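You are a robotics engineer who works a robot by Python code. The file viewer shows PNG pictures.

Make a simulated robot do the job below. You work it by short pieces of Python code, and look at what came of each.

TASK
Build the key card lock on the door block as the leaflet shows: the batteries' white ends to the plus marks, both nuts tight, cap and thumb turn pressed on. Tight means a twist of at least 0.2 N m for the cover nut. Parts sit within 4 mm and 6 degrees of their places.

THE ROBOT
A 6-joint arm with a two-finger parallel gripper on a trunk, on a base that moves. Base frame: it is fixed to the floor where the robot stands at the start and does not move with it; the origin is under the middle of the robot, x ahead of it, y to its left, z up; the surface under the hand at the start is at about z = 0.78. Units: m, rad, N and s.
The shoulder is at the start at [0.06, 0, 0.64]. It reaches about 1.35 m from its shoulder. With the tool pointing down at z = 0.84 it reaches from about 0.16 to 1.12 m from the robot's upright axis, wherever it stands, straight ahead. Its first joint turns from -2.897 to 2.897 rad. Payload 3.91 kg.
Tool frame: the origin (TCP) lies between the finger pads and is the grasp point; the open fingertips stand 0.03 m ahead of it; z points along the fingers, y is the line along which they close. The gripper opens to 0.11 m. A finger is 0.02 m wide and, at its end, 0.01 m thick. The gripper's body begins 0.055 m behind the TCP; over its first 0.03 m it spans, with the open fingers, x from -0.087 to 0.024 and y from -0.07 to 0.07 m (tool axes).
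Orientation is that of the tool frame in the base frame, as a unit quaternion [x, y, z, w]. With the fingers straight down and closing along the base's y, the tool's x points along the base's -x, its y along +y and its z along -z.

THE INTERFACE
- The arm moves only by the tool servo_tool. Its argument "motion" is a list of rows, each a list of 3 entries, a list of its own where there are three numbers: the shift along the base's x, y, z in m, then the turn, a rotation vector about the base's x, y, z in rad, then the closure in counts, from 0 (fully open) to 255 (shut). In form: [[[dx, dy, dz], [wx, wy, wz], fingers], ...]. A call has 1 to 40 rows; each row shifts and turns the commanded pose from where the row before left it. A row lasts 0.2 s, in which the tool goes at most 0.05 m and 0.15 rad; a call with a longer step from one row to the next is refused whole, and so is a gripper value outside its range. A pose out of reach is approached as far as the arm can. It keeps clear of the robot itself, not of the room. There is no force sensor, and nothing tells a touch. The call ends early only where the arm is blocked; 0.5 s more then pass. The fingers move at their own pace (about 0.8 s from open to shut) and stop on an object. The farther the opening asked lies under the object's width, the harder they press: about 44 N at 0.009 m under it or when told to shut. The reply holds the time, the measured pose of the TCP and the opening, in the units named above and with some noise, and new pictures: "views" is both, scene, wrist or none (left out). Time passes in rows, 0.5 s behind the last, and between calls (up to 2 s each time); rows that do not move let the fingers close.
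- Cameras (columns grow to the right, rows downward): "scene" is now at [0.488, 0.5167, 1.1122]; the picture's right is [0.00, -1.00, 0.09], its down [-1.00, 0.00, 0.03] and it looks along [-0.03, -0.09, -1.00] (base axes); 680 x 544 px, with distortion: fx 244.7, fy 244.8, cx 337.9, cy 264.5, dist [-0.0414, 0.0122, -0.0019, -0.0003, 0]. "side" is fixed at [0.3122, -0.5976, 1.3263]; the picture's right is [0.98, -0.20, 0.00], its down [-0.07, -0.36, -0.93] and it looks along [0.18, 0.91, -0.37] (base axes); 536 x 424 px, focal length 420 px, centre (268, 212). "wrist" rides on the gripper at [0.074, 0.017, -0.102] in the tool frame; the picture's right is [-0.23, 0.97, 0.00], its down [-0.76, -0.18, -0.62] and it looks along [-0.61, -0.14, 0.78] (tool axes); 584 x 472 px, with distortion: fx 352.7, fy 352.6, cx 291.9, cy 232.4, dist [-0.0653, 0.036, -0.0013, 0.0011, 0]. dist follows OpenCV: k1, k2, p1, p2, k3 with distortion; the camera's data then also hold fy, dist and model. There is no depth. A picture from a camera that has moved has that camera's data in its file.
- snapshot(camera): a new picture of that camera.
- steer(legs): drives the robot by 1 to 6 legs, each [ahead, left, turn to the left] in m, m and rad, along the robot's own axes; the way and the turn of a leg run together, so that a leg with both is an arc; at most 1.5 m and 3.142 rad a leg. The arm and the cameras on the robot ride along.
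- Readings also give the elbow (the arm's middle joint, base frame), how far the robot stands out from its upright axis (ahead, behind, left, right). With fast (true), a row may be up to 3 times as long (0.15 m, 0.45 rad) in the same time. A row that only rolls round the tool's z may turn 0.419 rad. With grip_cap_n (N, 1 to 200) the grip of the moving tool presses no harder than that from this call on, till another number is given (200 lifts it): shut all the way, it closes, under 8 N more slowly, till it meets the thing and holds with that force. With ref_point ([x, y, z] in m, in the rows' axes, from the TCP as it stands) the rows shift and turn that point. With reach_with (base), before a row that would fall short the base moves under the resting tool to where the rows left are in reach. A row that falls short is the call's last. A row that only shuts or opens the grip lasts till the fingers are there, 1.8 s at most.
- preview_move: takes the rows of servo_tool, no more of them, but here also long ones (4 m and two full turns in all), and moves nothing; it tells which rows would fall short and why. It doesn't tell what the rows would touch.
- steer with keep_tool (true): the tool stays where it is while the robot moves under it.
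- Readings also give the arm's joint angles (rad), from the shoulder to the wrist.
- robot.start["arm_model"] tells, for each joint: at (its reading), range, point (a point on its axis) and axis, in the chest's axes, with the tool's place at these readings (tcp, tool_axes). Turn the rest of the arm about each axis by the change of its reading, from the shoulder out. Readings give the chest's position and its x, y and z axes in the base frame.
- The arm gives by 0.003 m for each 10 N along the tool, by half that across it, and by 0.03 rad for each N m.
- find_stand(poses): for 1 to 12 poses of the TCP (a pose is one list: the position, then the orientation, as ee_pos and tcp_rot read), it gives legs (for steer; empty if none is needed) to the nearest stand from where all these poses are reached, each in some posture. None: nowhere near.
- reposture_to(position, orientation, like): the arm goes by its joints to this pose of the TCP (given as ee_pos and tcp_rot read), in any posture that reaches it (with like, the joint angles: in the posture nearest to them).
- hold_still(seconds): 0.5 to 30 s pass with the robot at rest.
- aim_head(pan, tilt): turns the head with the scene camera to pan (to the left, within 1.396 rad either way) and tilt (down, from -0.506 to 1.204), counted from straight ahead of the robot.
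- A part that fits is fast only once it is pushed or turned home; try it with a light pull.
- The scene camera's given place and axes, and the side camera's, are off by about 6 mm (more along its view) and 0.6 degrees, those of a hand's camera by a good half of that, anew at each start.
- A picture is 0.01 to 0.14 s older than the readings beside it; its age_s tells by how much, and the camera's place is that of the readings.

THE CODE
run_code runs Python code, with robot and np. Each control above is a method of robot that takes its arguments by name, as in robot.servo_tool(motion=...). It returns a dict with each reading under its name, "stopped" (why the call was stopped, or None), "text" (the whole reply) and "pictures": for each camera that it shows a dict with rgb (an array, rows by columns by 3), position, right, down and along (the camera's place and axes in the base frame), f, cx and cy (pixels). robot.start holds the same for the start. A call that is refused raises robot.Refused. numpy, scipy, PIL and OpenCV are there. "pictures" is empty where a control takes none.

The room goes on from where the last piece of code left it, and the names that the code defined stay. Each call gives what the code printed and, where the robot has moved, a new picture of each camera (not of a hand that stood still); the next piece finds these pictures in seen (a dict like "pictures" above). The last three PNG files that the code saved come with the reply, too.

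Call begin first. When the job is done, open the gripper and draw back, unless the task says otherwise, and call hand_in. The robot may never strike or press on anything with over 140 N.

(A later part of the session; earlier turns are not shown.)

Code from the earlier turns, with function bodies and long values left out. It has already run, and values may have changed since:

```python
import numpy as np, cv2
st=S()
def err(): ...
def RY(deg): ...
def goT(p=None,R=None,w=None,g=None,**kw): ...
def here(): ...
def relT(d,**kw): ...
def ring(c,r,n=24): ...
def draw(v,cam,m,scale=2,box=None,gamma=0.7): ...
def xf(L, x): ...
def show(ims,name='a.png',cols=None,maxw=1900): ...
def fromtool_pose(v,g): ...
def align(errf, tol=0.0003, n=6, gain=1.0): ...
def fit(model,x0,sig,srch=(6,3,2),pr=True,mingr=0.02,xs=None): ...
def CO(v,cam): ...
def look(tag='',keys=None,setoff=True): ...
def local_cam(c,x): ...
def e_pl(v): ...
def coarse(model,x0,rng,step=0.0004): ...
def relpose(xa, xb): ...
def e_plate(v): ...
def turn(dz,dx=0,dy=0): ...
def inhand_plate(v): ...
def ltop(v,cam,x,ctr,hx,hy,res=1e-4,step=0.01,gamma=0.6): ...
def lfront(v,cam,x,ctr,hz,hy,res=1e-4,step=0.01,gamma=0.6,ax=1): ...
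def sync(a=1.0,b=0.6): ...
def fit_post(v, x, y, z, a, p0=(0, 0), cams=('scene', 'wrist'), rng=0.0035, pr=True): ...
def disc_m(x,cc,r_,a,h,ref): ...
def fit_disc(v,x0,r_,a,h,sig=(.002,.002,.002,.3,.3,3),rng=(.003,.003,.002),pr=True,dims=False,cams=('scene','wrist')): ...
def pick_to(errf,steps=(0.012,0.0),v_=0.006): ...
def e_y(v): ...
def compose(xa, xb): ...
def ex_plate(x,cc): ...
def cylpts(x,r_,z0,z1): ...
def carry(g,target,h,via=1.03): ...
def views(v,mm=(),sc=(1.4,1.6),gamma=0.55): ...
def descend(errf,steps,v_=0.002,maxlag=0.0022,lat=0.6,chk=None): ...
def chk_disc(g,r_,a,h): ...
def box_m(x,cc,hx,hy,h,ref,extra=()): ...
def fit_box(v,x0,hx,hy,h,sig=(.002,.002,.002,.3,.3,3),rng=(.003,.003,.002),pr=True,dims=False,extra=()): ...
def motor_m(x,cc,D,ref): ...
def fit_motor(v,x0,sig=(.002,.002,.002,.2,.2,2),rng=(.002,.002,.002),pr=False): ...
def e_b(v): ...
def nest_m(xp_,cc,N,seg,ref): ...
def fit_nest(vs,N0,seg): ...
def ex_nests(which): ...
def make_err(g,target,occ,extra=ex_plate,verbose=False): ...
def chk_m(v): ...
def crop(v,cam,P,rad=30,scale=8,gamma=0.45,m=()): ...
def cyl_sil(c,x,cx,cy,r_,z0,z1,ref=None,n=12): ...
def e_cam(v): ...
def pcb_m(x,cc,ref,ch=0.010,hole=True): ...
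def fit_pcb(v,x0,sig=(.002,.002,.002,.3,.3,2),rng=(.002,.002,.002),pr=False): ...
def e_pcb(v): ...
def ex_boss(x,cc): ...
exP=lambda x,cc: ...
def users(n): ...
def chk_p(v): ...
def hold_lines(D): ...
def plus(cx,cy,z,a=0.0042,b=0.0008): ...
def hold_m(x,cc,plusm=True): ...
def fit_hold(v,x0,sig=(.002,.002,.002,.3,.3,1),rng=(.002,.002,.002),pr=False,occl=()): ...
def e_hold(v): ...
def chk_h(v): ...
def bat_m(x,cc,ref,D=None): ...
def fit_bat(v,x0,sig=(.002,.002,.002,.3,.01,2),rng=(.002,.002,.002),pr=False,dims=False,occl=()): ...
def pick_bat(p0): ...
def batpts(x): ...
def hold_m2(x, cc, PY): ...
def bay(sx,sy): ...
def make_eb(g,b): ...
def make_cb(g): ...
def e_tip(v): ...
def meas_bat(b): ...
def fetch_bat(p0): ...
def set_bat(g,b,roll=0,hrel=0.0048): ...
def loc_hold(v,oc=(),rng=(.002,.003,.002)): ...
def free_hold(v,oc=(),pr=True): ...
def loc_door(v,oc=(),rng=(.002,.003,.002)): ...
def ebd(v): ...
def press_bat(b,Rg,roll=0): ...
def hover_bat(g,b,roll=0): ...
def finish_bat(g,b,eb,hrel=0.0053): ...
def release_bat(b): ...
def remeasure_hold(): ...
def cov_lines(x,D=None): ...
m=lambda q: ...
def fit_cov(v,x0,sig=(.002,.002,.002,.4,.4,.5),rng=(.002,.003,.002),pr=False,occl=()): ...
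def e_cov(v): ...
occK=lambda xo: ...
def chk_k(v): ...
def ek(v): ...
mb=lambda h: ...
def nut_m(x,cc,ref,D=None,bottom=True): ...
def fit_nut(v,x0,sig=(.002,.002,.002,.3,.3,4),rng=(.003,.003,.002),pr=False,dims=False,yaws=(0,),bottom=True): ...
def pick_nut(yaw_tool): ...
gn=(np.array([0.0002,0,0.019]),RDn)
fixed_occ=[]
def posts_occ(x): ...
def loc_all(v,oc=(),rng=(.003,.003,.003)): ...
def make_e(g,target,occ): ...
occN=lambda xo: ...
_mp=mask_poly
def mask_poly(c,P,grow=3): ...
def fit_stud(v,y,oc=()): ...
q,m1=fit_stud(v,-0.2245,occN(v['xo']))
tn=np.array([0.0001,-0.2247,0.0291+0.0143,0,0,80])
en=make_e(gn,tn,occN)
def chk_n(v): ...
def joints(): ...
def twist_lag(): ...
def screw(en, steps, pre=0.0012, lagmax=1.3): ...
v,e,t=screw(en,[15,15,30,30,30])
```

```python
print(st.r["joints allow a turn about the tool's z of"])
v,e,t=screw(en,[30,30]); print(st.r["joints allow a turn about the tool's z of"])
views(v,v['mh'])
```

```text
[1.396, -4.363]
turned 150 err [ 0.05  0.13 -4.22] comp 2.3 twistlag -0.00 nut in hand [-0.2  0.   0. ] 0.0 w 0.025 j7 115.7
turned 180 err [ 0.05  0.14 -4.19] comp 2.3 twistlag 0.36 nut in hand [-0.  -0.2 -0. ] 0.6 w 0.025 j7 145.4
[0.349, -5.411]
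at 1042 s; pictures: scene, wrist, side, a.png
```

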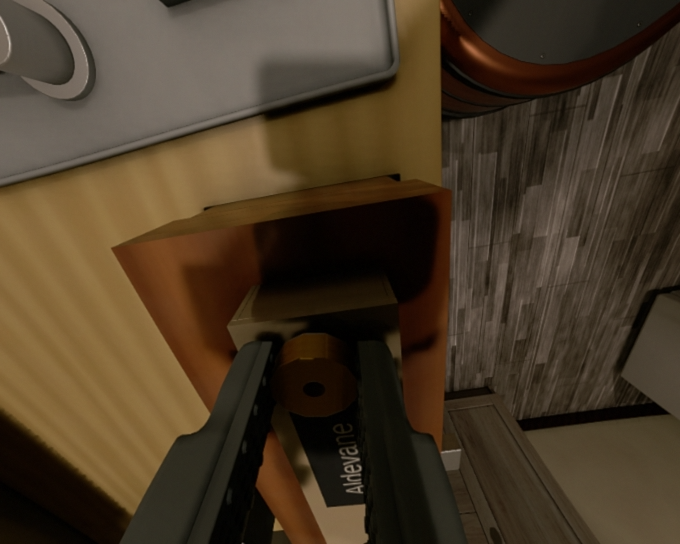

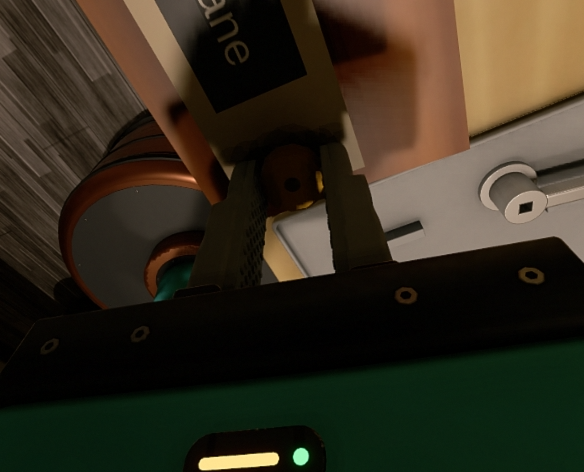

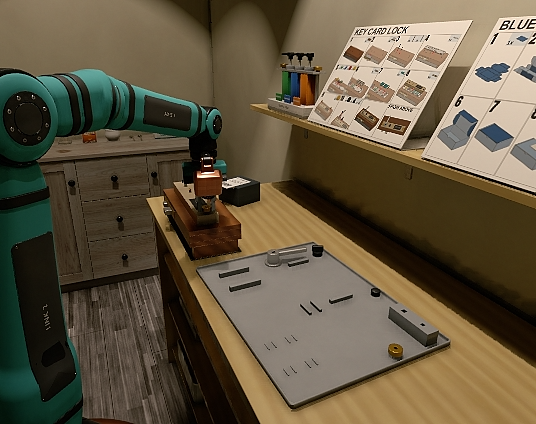

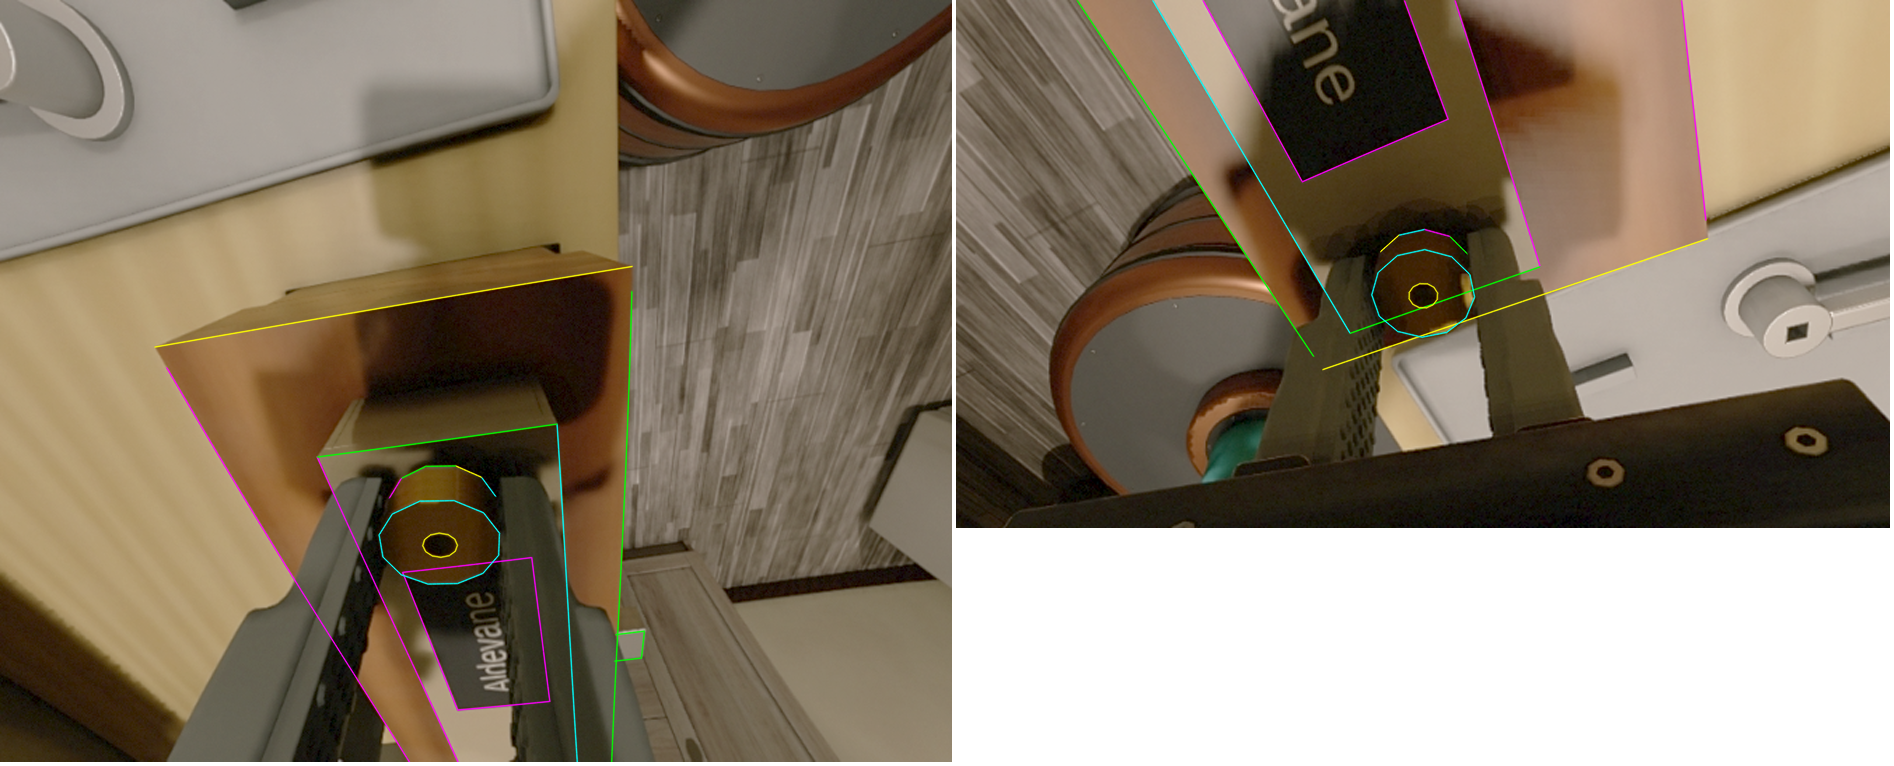

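```python
def regrip(tn,back,w=0.034):
    relT([0,0,max(0,st.comp-0.0005)],v=0.001,wait=1,q=True)
    goT(w=w,wait=3,q=True)
    n=int(np.ceil(back/90))
    for k in range(n): goT(R=turn(back/n),ws=0.14,wait=0 if k<n-1 else 3,q=True)
    def ef(v):
        x0=fromtool_pose(v,gn); xdd=loc_all(v,occN(x0)); x,mm=fit_nut(v,x0,sig=(.001,.001,.002,1,1,4),rng=(.001,.001,.002)); v['mh']=mm; v['xn']=x
        v['qn']=relpose(x,x0); v['h']=relpose(x,compose(xdd,tn)); return x[:3]-x0[:3]
    for k in range(3):
        v=look(); e=ef(v); print('   nut rel. hand',np.round(e*1e3,2),'yaw %.1f'%v['qn'][5],'nut height %.2f'%(v['h'][2]*1e3),np.round(fit.q,2))
        if max(abs(e[:2]))<0.0006 and abs(e[2])<0.001: break
        if k<2: relT(e*0.6,wait=1,q=True)
    if abs(v['qn'][5])>2.5: goT(R=turn(v['qn'][5]),wait=1,q=True)
    goT(g=255,wait=4,grip_cap_n=200,q=True); st.comp=0.0003
    return v
v=regrip(tn,270)
v,e,t=screw(en,[30]*9,pre=0.0008)
```

```text
nut rel. hand [ 0.34 -0.8   0.38] yaw 0.4 nut height 4.04 [326.     0.68   0.51]
   nut rel. hand [ 0.42 -0.16 -0.07] yaw 0.4 nut height 4.18 [309.     0.52   0.59]
turned 210 err [ 0.55 -0.18 -4.27] comp 0.9 twistlag 0.34 nut in hand [-0.4 -0.5 -0. ] 0.1 w 0.0248 j7 -94.9
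turned 240 err [ 0.37 -0.21 -4.18] comp 0.8 twistlag 0.35 nut in hand [-0.4 -0.2 -0.1] -0.1 w 0.0248 j7 -65.0
turned 270 err [ 0.05 -0.24 -4.11] comp 0.7 twistlag -0.13 nut in hand [-0.2 -0.2  0.2] 1.1 w 0.0248 j7 -34.4
turned 300 err [-0.21 -0.26 -3.99] comp 0.7 twistlag -0.16 nut in hand [-0.1 -0.1  0.2] 0.3 w 0.0248 j7 -4.3
turned 330 err [-0.32 -0.15 -3.93] comp 0.7 twistlag 0.30 nut in hand [-0.5 -0.4 -0.2] -1.6 w 0.0248 j7 25.6
turned 360 err [-0.39  0.09 -3.69] comp 0.6 twistlag -0.03 nut in hand [-0.4 -0.3 -0.1] -0.2 w 0.0248 j7 55.8
turned 390 err [-0.32  0.26 -3.64] comp 0.8 twistlag 0.12 nut in hand [-0.6 -0.  -0.3] 0.2 w 0.0248 j7 85.7
turned 420 err [-0.09  0.42 -3.58] comp 0.7 twistlag -0.00 nut in hand [-0.6 -0.1 -0. ] 0.4 w 0.0248 j7 115.8
turned 450 err [ 0.12  0.47 -3.51] comp 0.7 twistlag 0.20 nut in hand [-0.4 -0.2 -0.1] 0.2 w 0.0248 j7 145.6
at 1077 s; pictures: scene, wrist, side
```

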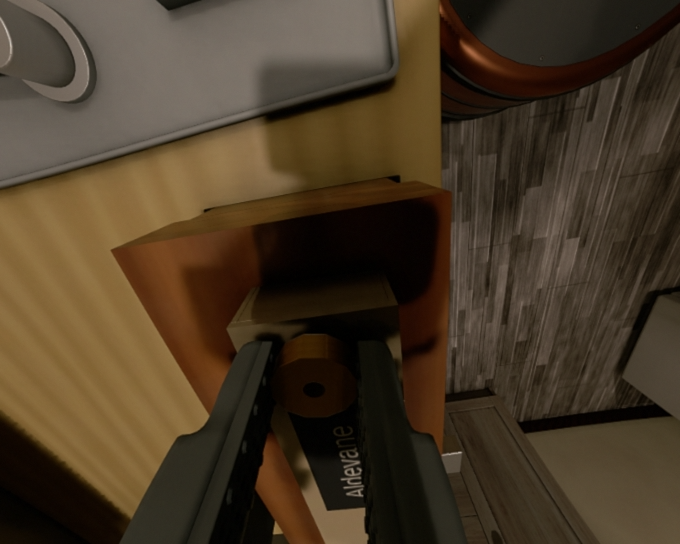

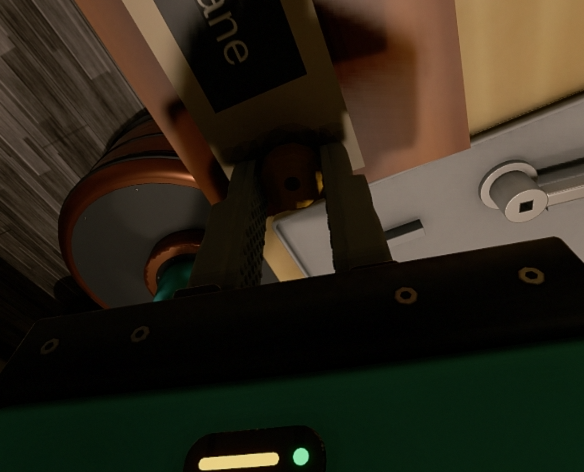

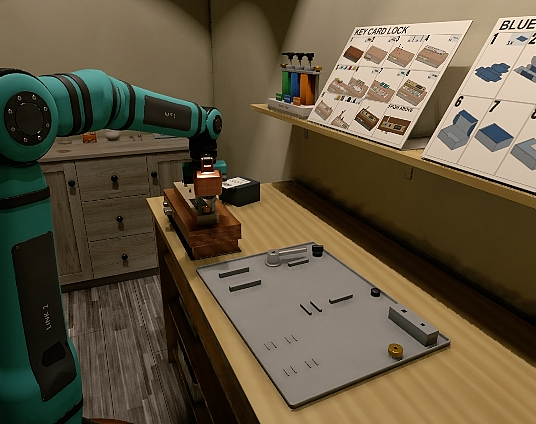

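```python
def regrip(tn,back,w=0.034,cap=25):
    relT([0,0,max(0,st.comp-0.0005)],v=0.001,wait=1,q=True)
    goT(w=w,wait=3,q=True)
    n=int(np.ceil(back/90))
    for k in range(n): goT(R=turn(back/n),ws=0.14,wait=0 if k<n-1 else 3,q=True)
    def ef(v):
        x0=fromtool_pose(v,gn); xdd=loc_all(v,occN(x0)); x,mm=fit_nut(v,x0,sig=(.001,.001,.002,1,1,4),rng=(.001,.001,.002)); v['mh']=mm; v['xn']=x
        xt=compose(xdd,tn); v['qn']=relpose(x,x0); v['h']=relpose(x,xt); return np.r_[xt[:2]-x0[:2],x[2]-x0[2]]
    for k in range(3):
        v=look(); e=ef(v); print('   nut rel. hand',np.round(e*1e3,2),'yaw %.1f'%v['qn'][5],'nut height %.2f'%(v['h'][2]*1e3),np.round(fit.q,2))
        if max(abs(e[:2]))<0.0005 and abs(e[2])<0.001: break
        if k<2: relT(e*0.6,wait=1,q=True)
    if abs(v['qn'][5])>2.5: goT(R=turn(v['qn'][5]),wait=1,q=True)
    goT(g=255,wait=5,grip_cap_n=cap,q=True); st.comp=0.0003
    return v
for k in range(2):
    v=regrip(tn,270)
    v,e,t=screw(en,[30]*9,pre=0.0008,lagmax=0.9)
    if t: break
```

```text
nut rel. hand [0.54 0.49 0.36] yaw 0.7 nut height 3.35 [320.     0.69   0.51]
   nut rel. hand [-0.42  0.76 -0.41] yaw 1.7 nut height 3.18 [317.     0.66   0.52]
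   nut rel. hand [ 0.43 -0.3   0.07] yaw 1.2 nut height 3.27 [330.     0.75   0.43]
turned 480 err [ 0.57 -0.23 -3.76] comp 0.8 twistlag 0.23 nut in hand [-0.4 -0.4 -0.3] 0.8 w 0.0254 j7 -94.8
turned 510 err [ 0.38 -0.29 -3.68] comp 0.7 twistlag -0.06 nut in hand [-0.3 -0.  -0.2] -0.4 w 0.0254 j7 -64.5
turned 540 err [ 0.04 -0.35 -3.6 ] comp 0.7 twistlag 0.19 nut in hand [-0.3 -0.1 -0.1] 1.3 w 0.0254 j7 -34.6
turned 570 err [-0.23 -0.4  -3.47] comp 0.7 twistlag 0.26 nut in hand [-0.3 -0.1 -0. ] 1.1 w 0.0254 j7 -4.4
turned 600 err [-0.46 -0.21 -3.38] comp 0.7 twistlag 0.05 nut in hand [-0.7 -0.  -0.4] 0.5 w 0.0254 j7 25.7
turned 630 err [-0.5   0.08 -3.14] comp 0.6 twistlag -0.03 nut in hand [-0.6 -0.3 -0.3] -0.0 w 0.0254 j7 55.9
turned 660 err [-0.43  0.29 -3.12] comp 0.8 twistlag 0.23 nut in hand [-0.7  0.  -0.4] 1.1 w 0.0254 j7 85.5
turned 690 err [-0.16  0.48 -3.01] comp 0.7 twistlag 0.10 nut in hand [-0.7 -0.  -0.2] 1.5 w 0.0254 j7 115.8
turned 720 err [ 0.06  0.53 -2.94] comp 0.7 twistlag 0.19 nut in hand [-0.4 -0.2 -0.3] 1.4 w 0.0254 j7 145.4
   nut rel. hand [-0.52 -1.28 -0.27] yaw 1.3 nut height 2.65 [327.     0.73   0.49]
   nut rel. hand [-0.3  -0.2  -0.07] yaw 0.2 nut height 2.50 [322.     0.65   0.55]
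turned 750 err [ 0.03  0.26 -3.11] comp 0.8 twistlag 0.23 nut in hand [ 0.3 -0.4 -0.4] 0.8 w 0.0255 j7 -94.7
turned 780 err [ 0.13  0.41 -3.03] comp 0.7 twistlag -0.06 nut in hand [ 0.4 -0.1 -0.3] -0.0 w 0.0255 j7 -64.5
turned 810 err [ 0.18  0.38 -2.97] comp 0.7 twistlag 0.19 nut in hand [ 0.4 -0.1 -0.2] 0.6 w 0.0255 j7 -34.7
turned 840 err [ 0.24  0.28 -2.82] comp 0.6 twistlag 0.16 nut in hand [ 0.4 -0.1 -0.2] -0.2 w 0.0255 j7 -4.6
turned 870 err [ 0.24  0.02 -2.78] comp 0.8 twistlag 0.05 nut in hand [ 0.1 -0.3 -0.5] 0.5 w 0.0255 j7 25.7
turned 900 err [ 0.22 -0.01 -2.51] comp 0.5 twistlag -0.15 nut in hand [ 0.2 -0.3 -0.4] 0.8 w 0.0255 j7 55.9
turned 930 err [ 0.12 -0.13 -2.43] comp 0.7 twistlag 0.34 nut in hand [ 0.   0.1 -0.5] 1.5 w 0.0255 j7 85.4
turned 960 err [ 0.1  -0.12 -2.42] comp 0.8 twistlag 0.10 nut in hand [ 0.1  0.1 -0.4] 2.2 w 0.0255 j7 115.5
turned 990 err [-0.02 -0.1  -2.32] comp 0.7 twistlag 0.36 nut in hand [ 0.2 -0.1 -0.4] 0.6 w 0.0255 j7 145.2
at 1150 s; pictures: scene, wrist, side
```

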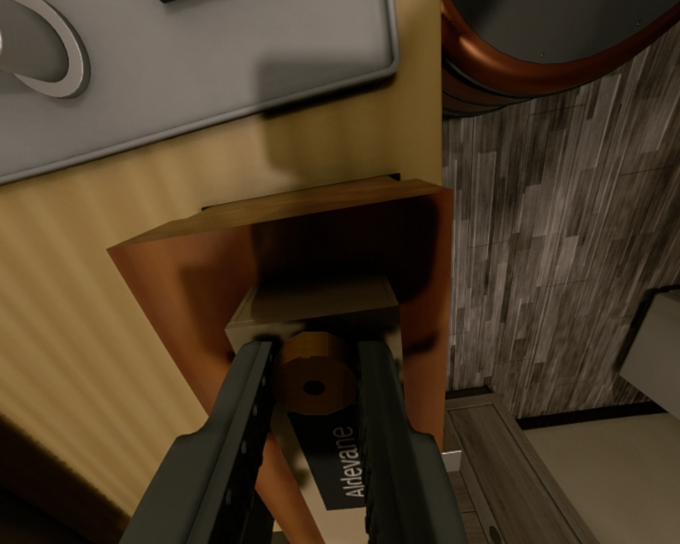

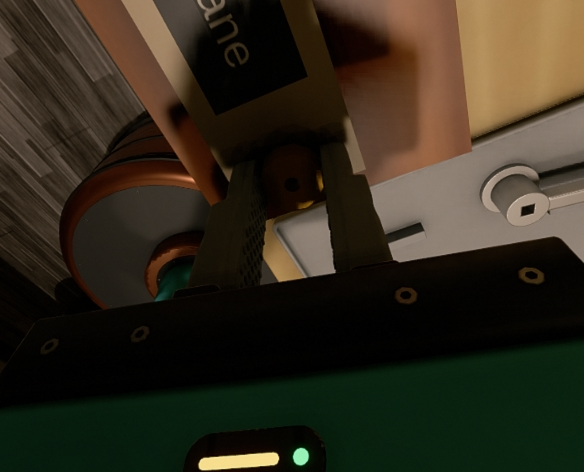

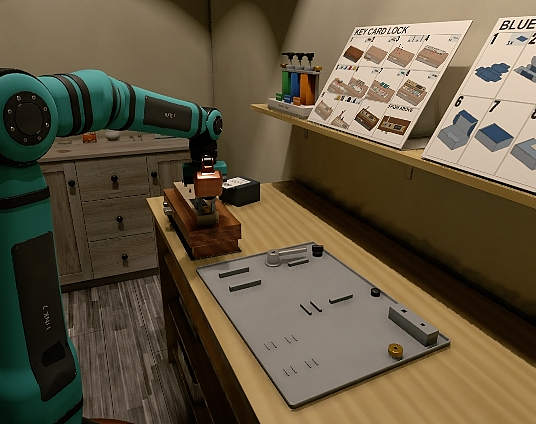

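```python
for k in range(3):
    v=regrip(tn,270)
    v,e,t=screw(en,[22.5]*12,pre=0.0008,lagmax=0.8)
    if t: break
```

```text
nut rel. hand [-0.44 -0.36  0.89] yaw 0.3 nut height 1.77 [321.     0.65   0.52]
turned 1012 err [-0.1   0.27 -1.48] comp 0.8 twistlag 0.13 nut in hand [ 0.4 -0.3  0.4] 0.2 w 0.0256 j7 -102.0
turned 1035 err [ 0.05  0.4  -1.41] comp 0.8 twistlag 0.07 nut in hand [ 0.6 -0.1  0.6] 0.6 w 0.0256 j7 -79.6
turned 1057 err [ 0.17  0.51 -1.37] comp 0.8 twistlag -0.01 nut in hand [ 0.3 -0.   0.4] 0.4 w 0.0256 j7 -57.0
turned 1080 err [ 0.21  0.49 -1.3 ] comp 0.7 twistlag 0.20 nut in hand [ 0.5 -0.1  0.7] 1.1 w 0.0256 j7 -34.6
turned 1102 err [ 0.24  0.41 -1.23] comp 0.7 twistlag 0.13 nut in hand [ 0.5 -0.1  0.7] 0.4 w 0.0256 j7 -12.0
turned 1125 err [-1.85 -0.01 -1.1 ] comp 0.7 twistlag 0.28 nut in hand [0.4 0.1 0.6] 1.4 w 0.0256 j7 10.3
turned 1147 err [ 0.29  0.08 -1.04] comp 0.7 twistlag 0.10 nut in hand [ 0.1 -0.   0.4] 0.1 w 0.0256 j7 33.1
turned 1170 err [ 0.29 -0.01 -0.9 ] comp 0.7 twistlag -0.03 nut in hand [ 0.3 -0.3  0.4] 0.4 w 0.0256 j7 55.7
   q [416.     0.47   0.65]
turned 1192 err [-0.3   0.26  1.55] comp -1.7 twistlag 0.24 nut in hand [0.1 0.1 0.4] 0.7 w 0.0256 j7 77.9
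turned 1215 err [ 0.19 -0.19 -0.93] comp 1.8 twistlag 0.07 nut in hand [0.1 0.1 0.4] 0.5 w 0.0256 j7 100.6
turned 1237 err [ 0.11 -0.21 -0.76] comp 1.7 twistlag 0.24 nut in hand [0.2 0.1 0.5] 1.0 w 0.0256 j7 122.9
turned 1260 err [-0.02 -0.15 -0.74] comp 1.6 twistlag 0.03 nut in hand [ 0.2 -0.1  0.4] 0.9 w 0.0256 j7 145.5
   nut rel. hand [-0.44 -0.38  0.11] yaw 0.6 nut height 1.20 [332.     0.73   0.49]
turned 1282 err [-0.13  0.3  -0.74] comp 0.8 twistlag 0.24 nut in hand [ 0.5 -0.3  0.4] -0.3 w 0.0254 j7 -102.3
turned 1305 err [ 0.03  0.42 -0.66] comp 0.7 twistlag -0.08 nut in hand [ 0.6 -0.1  0.6] 0.5 w 0.0254 j7 -79.5
turned 1327 err [ 0.17  0.54 -0.63] comp 0.8 twistlag -0.01 nut in hand [ 0.3 -0.   0.4] 0.0 w 0.0254 j7 -57.0
turned 1350 err [ 0.19  0.51 -0.55] comp 0.7 twistlag 0.20 nut in hand [ 0.3 -0.2  0.7] 0.8 w 0.0254 j7 -34.5
turned 1372 err [ 0.25  0.39 -0.48] comp 0.7 twistlag 0.39 nut in hand [ 0.3 -0.2  0.7] 1.0 w 0.0254 j7 -12.2
turned 1395 err [-1.81 -0.11  0.11] comp 0.2 twistlag 0.13 nut in hand [0.3 0.2 0.6] 0.7 w 0.0254 j7 10.6
turned 1417 err [ 0.29  0.05 -0.31] comp 1.2 twistlag 0.35 nut in hand [ 0.  -0.2  0.5] -0.4 w 0.0254 j7 32.8
turned 1440 err [ 0.3  -0.04 -0.2 ] comp 1.1 twistlag 0.20 nut in hand [ 0.3 -0.3  0.4] 0.4 w 0.0254 j7 55.4
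   q [419.     0.53   0.61]
turned 1462 err [-0.37  0.37  2.63] comp -1.7 twistlag 0.24 nut in hand [0.1 0.1 0.4] 1.2 w 0.0254 j7 78.2
turned 1485 err [ 0.17 -0.17 -0.25] comp 2.2 twistlag 0.18 nut in hand [0.  0.1 0.5] 1.7 w 0.0254 j7 100.5
turned 1507 err [ 0.07 -0.12 -0.18] comp 2.1 twistlag 0.40 nut in hand [0.1 0.  0.6] 2.5 w 0.0254 j7 122.7
turned 1530 err [-0.02 -0.05 -0.05] comp 2.0 twistlag 0.52 nut in hand [ 0.2 -0.1  0.6] 2.0 w 0.0254 j7 145.1
   nut rel. hand [ 0.04 -0.26  0.1 ] yaw 2.7 nut height 0.61 [325.     0.67   0.52]
turned 1552 err [-0.04  0.22 -0.58] comp 0.8 twistlag 0.22 nut in hand [ 0.4 -0.3  0.1] 3.0 w 0.0255 j7 -105.0
turned 1575 err [ 0.3   0.09 -0.32] comp 0.6 twistlag 0.42 nut in hand [ 0.3 -0.1  0.5] -8.1 w 0.0259 j7 -82.7
resists
at 1244 s; pictures: scene, wrist, side
```

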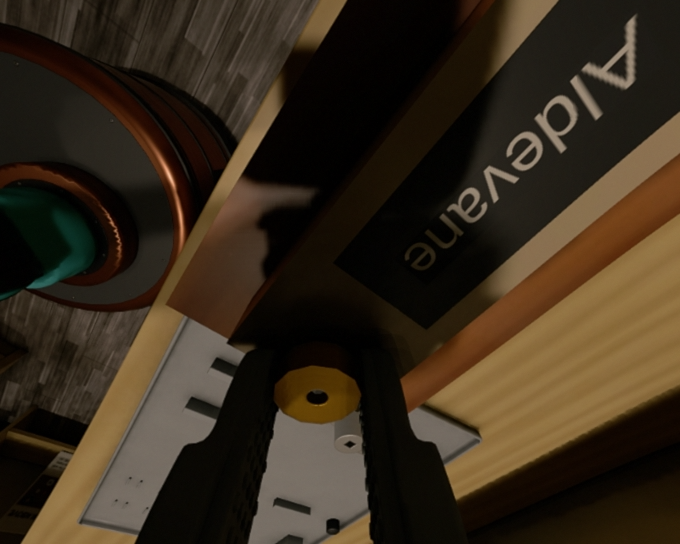

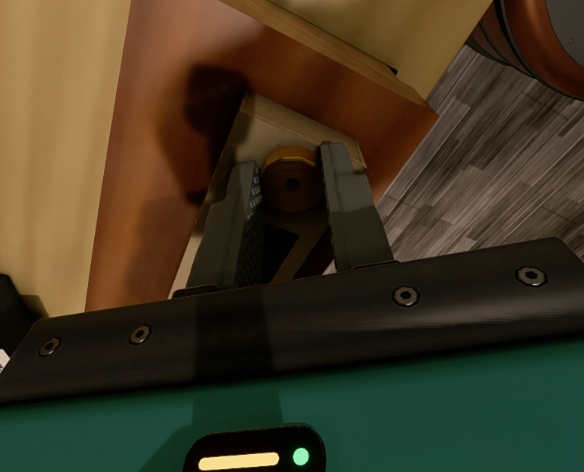

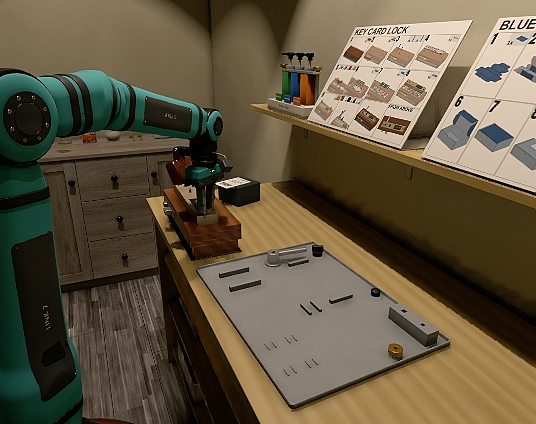

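```python
def nut_state(tn,yaws=(-10,0,10)):
    v=look(); x0=fromtool_pose(v,gn); xdd=loc_all(v,occN(x0)); x,mm=fit_nut(v,x0,sig=(.001,.001,.002,1,1,4),rng=(.001,.001,.002),yaws=yaws); v['mh']=mm
    q=relpose(x,x0); q[5]=(q[5]+15)%30-15; v['qn']=q; v['h']=relpose(x,compose(xdd,tn)); return v,q
def lagavg(n=4):
    a=[]
    for k in range(n): goT(wait=1,q=True); a.append(twist_lag())
    return np.mean(a)
goT(w=0.034,wait=3,q=True)
v,q=nut_state(tn); print(np.round(q[:3]*1e3,2),q[5],'height',v['h'][2]*1e3,fit.q)
goT(R=turn(q[5]+4),wait=1,q=True); goT(R=turn(-3),wait=2,q=True)
v,q=nut_state(tn); print(np.round(q[:3]*1e3,2),q[5],fit.q,'free lag',twist_lag())
goT(g=255,wait=5,grip_cap_n=200,q=True)
for k in range(8):
    goT(R=turn(-3),ws=0.02,wait=2,q=True); tl=twist_lag(); v,q=nut_state(tn,yaws=(0,7))
    print('hand %d  twist lag %.2f  nut behind hand %.1f'%(3*k+3,tl,q[5]),'w',v['w'],np.round(fit.q,2))
    if tl>1.2 or q[5]>9: break
show([draw(v,'scene',v['mh'],8,'auto',0.45),draw(v,'wrist',v['mh'],8,'auto',0.4)])
```

```text
[-0.02  0.21  1.31] -8.182897254563587 height 0.8799007386127409 (313, np.float64(0.36681552034862674), np.float64(0.6389776357827476))
[-0.18  0.18  1.13] -3.355311336046009 (312, np.float64(0.45658746671216277), np.float64(0.6858974358974359)) free lag 0.3435255642082611
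hand 3  twist lag 0.42  nut behind hand -1.0 w 0.0251 [227.     0.38   0.72]
hand 6  twist lag 0.65  nut behind hand 0.4 w 0.025 [227.    0.4   0.7]
hand 9  twist lag 0.68  nut behind hand 0.6 w 0.025 [221.     0.43   0.69]
hand 12  twist lag 0.40  nut behind hand 0.3 w 0.0251 [228.     0.57   0.56]
hand 15  twist lag 0.88  nut behind hand 0.5 w 0.0251 [231.     0.58   0.6 ]
hand 18  twist lag 0.90  nut behind hand 1.4 w 0.0251 [216.     0.29   0.69]
hand 21  twist lag 0.65  nut behind hand 2.6 w 0.0251 [232.     0.46   0.62]
hand 24  twist lag 0.95  nut behind hand 2.9 w 0.0251 [228.     0.59   0.56]
at 1260 s; pictures: scene, wrist, side, a.png
```

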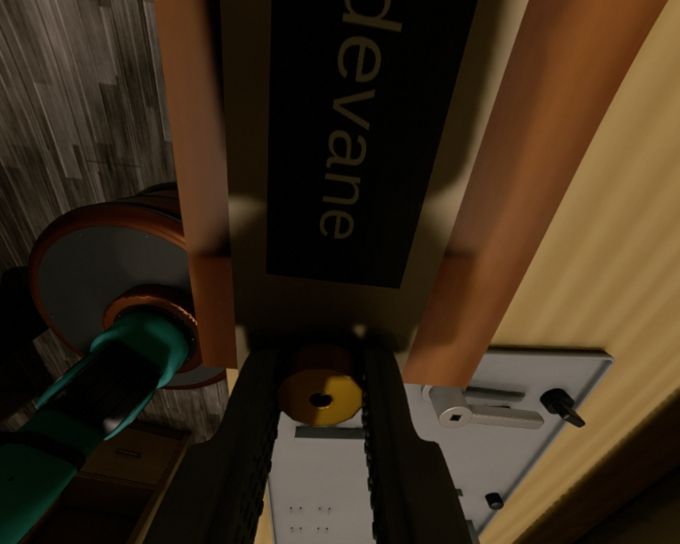

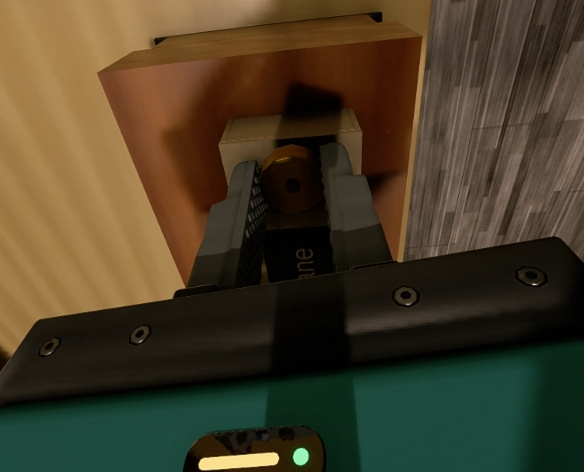

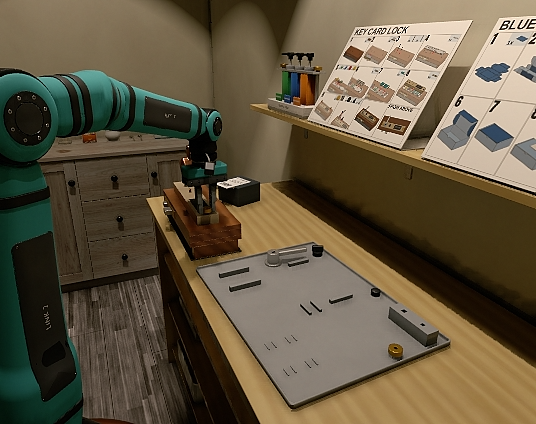

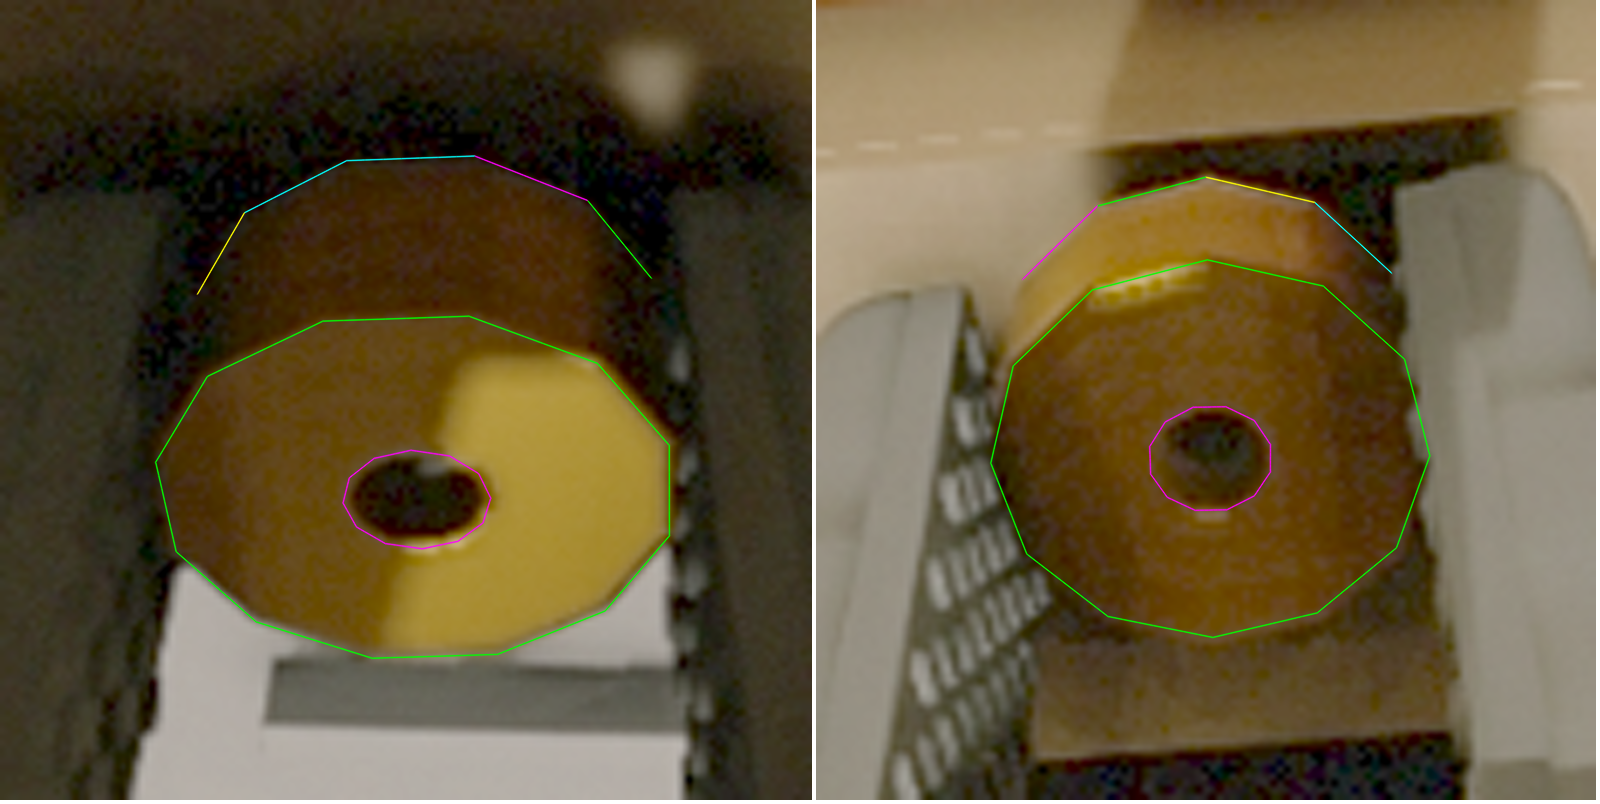

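```python
for k in range(7):
    goT(R=turn(-2.3),ws=0.02,wait=2,q=True); tl=twist_lag(); v,q=nut_state(tn,yaws=(0,7))
    print('hand +%.1f  twist lag %.2f  nut behind hand %.1f'%(2.3*k+2.3,tl,q[5]),'w',v['w'],np.round(fit.q,2))
    if tl>1.25 or q[5]>7: break
goT(R=turn(0.8),wait=1,q=True)
goT(w=0.036,wait=3,q=True)
relT([0,0,0.03],v=0.006,wait=2)
v=look(); xdd=loc_all(v,[cylpts(compose(st.xd,tn),0.0136,0,-0.014)]); x,mm=fit_nut(v,compose(xdd,tn),sig=(.001,.001,.002,1,1,4),rng=(.001,.001,.002),yaws=(-10,0,10)); print(np.round(relpose(x,xdd)*[1e3,1e3,1e3,1,1,1],2),fit.q)
show([draw(v,'scene',mm,8,'auto',0.45),draw(v,'wrist',mm,8,'auto',0.4)])
```

```text
hand +2.3  twist lag 0.71  nut behind hand 4.0 w 0.0251 [231.     0.53   0.63]
hand +4.6  twist lag 0.87  nut behind hand 3.0 w 0.0251 [225.     0.48   0.66]
hand +6.9  twist lag 0.24  nut behind hand 3.8 w 0.0253 [232.     0.39   0.69]
hand +9.2  twist lag 0.59  nut behind hand 3.5 w 0.0253 [234.     0.42   0.69]
hand +11.5  twist lag 0.69  nut behind hand 3.3 w 0.0253 [237.     0.44   0.73]
hand +13.8  twist lag 0.72  nut behind hand 4.5 w 0.0253 [231.     0.45   0.74]
hand +16.1  twist lag 0.91  nut behind hand 2.8 w 0.0253 [230.     0.45   0.67]
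t 1273.4 cmd [460.1 393.6 959.3] meas [461.  393.6 961.3] deg [-0.13  0.42 -0.21] w 0.0354
[   0.15 -224.92   44.26   -0.13    0.64   83.46] (343, np.float64(0.4804377010402135), np.float64(0.6501457725947521))
at 1274 s; pictures: scene, wrist, side, a.png
```

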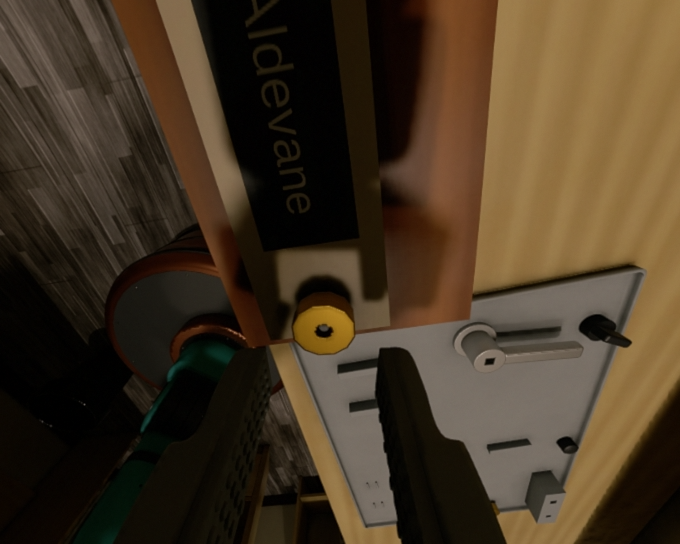

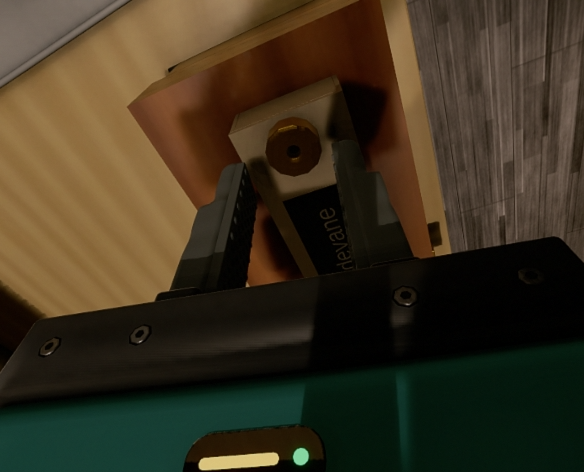

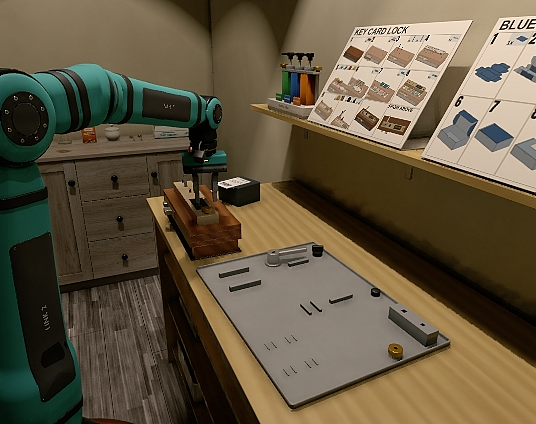

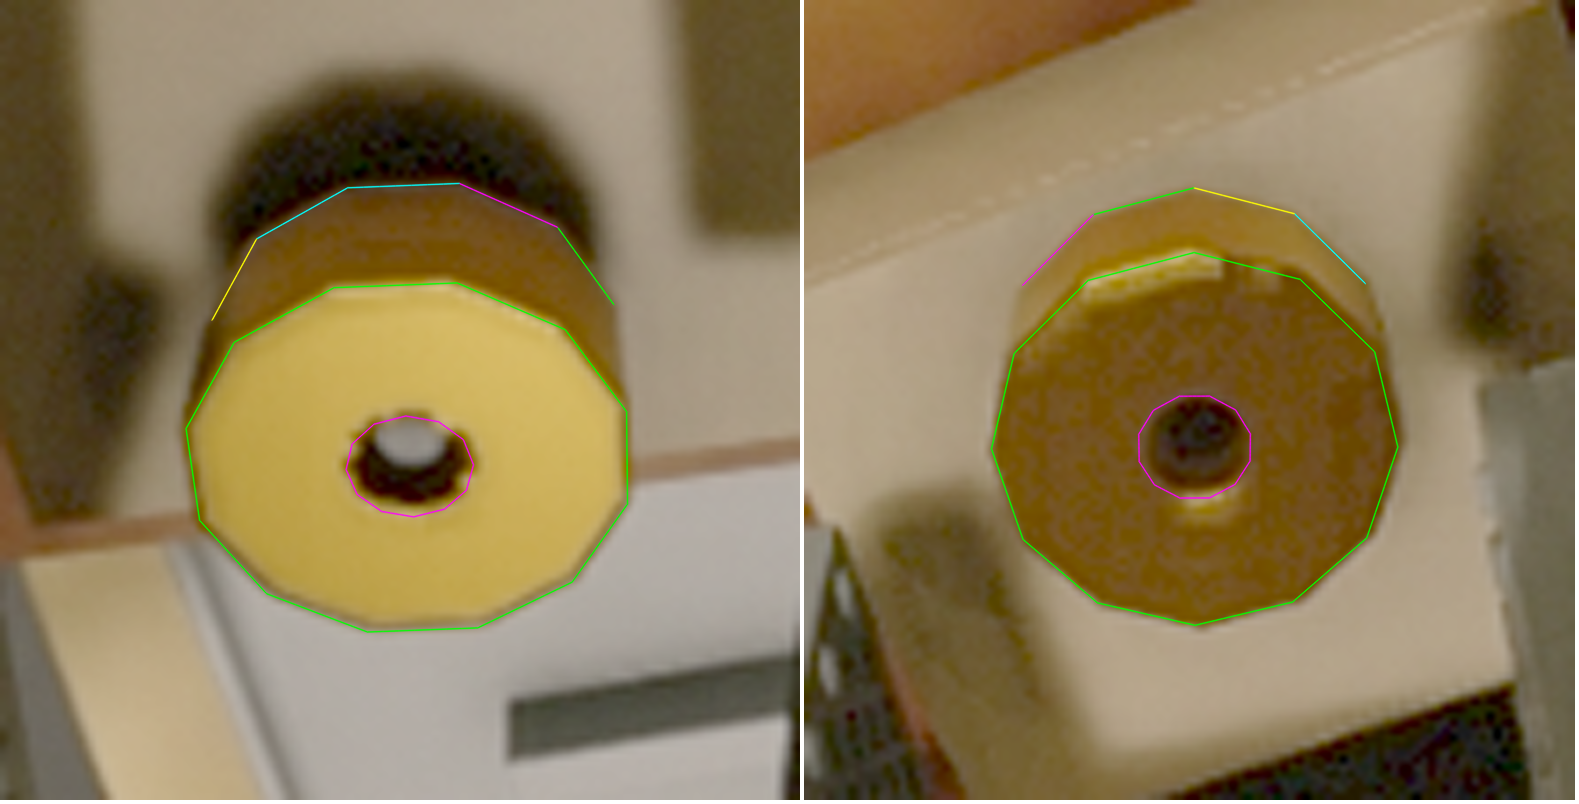

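```python
tn=np.array([0.0001,-0.2248,0.0441,0,0,80]); en=make_e(gn,tn,occN)
v=look(); e=en(v); print(np.round(e*1e3,2))
relT([e[0],e[1],e[2]+0.008],v=0.005,wait=2,q=True); v=look(); e=en(v); print(np.round(e*1e3,2))
relT([e[0]*.7,e[1]*.7,e[2]],v=0.003,wait=2,q=True)
v,e,ok=align(en,tol=0.0005,gain=0.55,n=4)
v,q=nut_state(tn); print(np.round(q[:3]*1e3,2),q[5])
goT(R=turn(q[5]+2),wait=1,q=True); goT(R=turn(-2),wait=2,q=True)
goT(g=255,wait=5,grip_cap_n=200,q=True)
def tighten(tn,n=14,step=2.7):
    L=[]; tot=0
    for k in range(n):
        goT(R=turn(-step),ws=0.02,wait=2,q=True); tot+=step; tl=twist_lag(); v,q=nut_state(tn,yaws=(0,8)); L.append(tl)
        print('hand +%.1f  twist lag %.2f  nut behind hand %.1f'%(tot,tl,q[5]),'w',v['w'],np.round(fit.q,2))
        if tl>1.5 or abs(q[5])>8: return v,True
    return v,False
v,t=tighten(tn)
show([draw(v,'scene',v['mh'],8,'auto',0.45),draw(v,'wrist',v['mh'],8,'auto',0.4)])
```

```text
[ -0.79   0.01 -29.79]
[ 1.51 -0.37 -8.52]
   err mm [-0.4  -0.92  0.55]
   err mm [-0.18  0.24  0.96]
[0.15 0.07 1.19] 3.1669388397611726
hand +2.7  twist lag 0.78  nut behind hand 1.8 w 0.025 [222.     0.38   0.72]
hand +5.4  twist lag 0.64  nut behind hand 2.1 w 0.025 [230.     0.41   0.7 ]
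hand +8.1  twist lag 0.83  nut behind hand 3.8 w 0.025 [224.     0.41   0.69]
hand +10.8  twist lag 0.78  nut behind hand 3.7 w 0.0254 [234.     0.43   0.68]
hand +13.5  twist lag 0.88  nut behind hand 5.3 w 0.0254 [233.     0.43   0.65]
hand +16.2  twist lag 0.73  nut behind hand 3.5 w 0.0254 [236.     0.41   0.7 ]
hand +18.9  twist lag 0.75  nut behind hand 2.8 w 0.0254 [232.     0.43   0.7 ]
hand +21.6  twist lag 0.92  nut behind hand 6.7 w 0.0255 [232.     0.43   0.64]
hand +24.3  twist lag 0.67  nut behind hand 5.5 w 0.0255 [236.     0.35   0.59]
hand +27.0  twist lag 0.92  nut behind hand 7.8 w 0.0255 [236.     0.52   0.62]
hand +29.7  twist lag 0.72  nut behind hand 8.7 w 0.0258 [242.     0.48   0.6 ]
at 1297 s; pictures: scene, wrist, side, a.png
```

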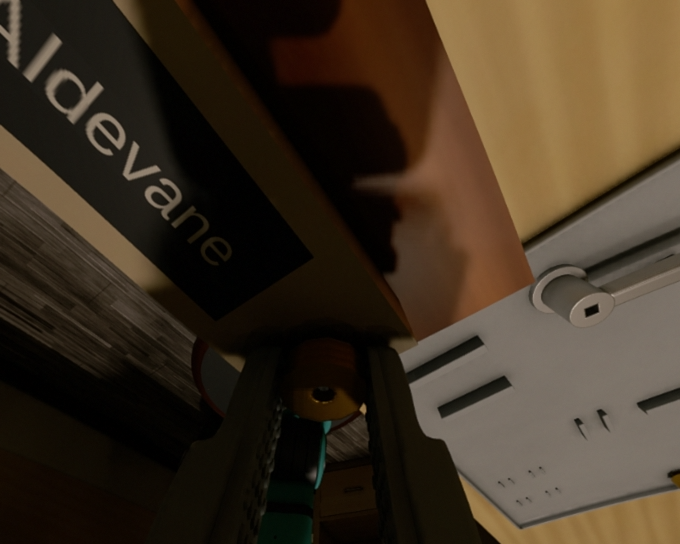

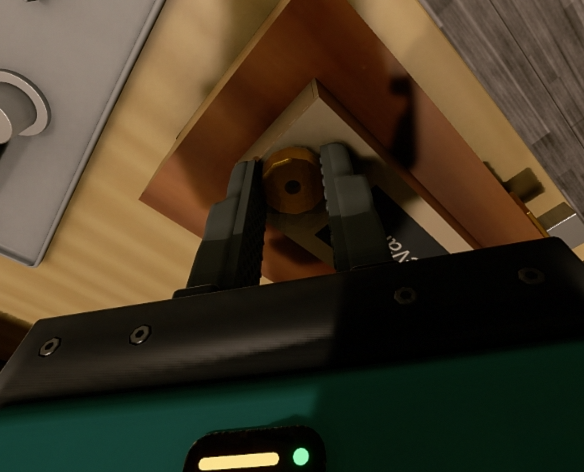

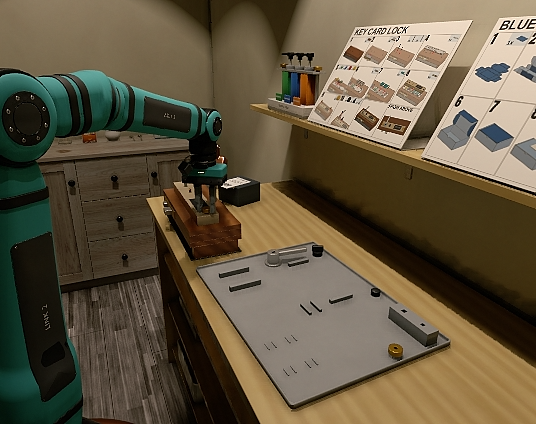

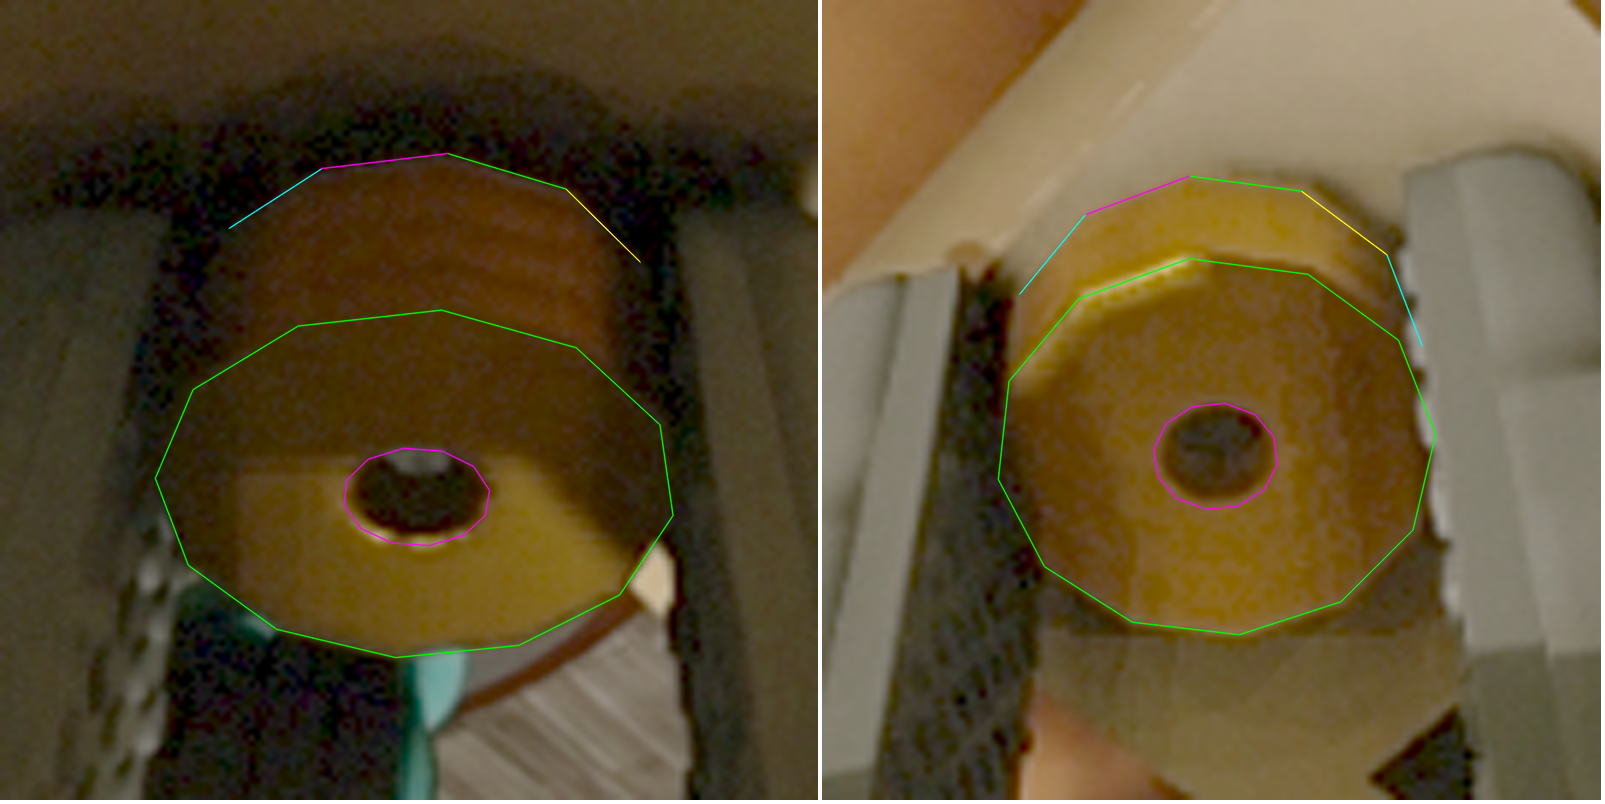

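```python
goT(R=turn(0.8),wait=1,q=True)
goT(w=0.036,wait=3,q=True)
relT([0,0,0.03],v=0.006,wait=0,q=True)
fixed_occ.append(cylpts(np.array([0,-0.2248,0.0441,0,0,0]),0.0136,0,-0.015))
goT([0.46,0.38,1.02],v=0.02,wait=0,q=True)
goT([0.60,0.05,1.0],RY(-60),v=0.035,ws=0.12,wait=0,q=True,w=0.04)
goT([0.658,-0.159,0.90],RY(-90),v=0.03,wait=1,q=True); sync()
goT([0.659,-0.161,0.85],v=0.015,wait=3)
v=look(); x,mm=fit_nut(v,np.array([0.659,-0.161,0.801,0,0,0]),pr=True,rng=(.005,.005,.002),yaws=(-10,0,10)); st.xn=x.copy()
show([draw(v,'scene',mm,8,'auto',0.5),draw(v,'wrist',mm,8,'auto',0.5)])
```

```text
t 1310.8 cmd [ 659. -161.  850.] meas [ 657.7 -161.3  847.4] deg [-0.05 -0.04 -0.03] w 0.0406
nut [  0.6609  -0.1646   0.8019  -0.155    0.1776 -11.5394] [346.     0.33   0.84]
at 1311 s; pictures: scene, wrist, side, a.png
```

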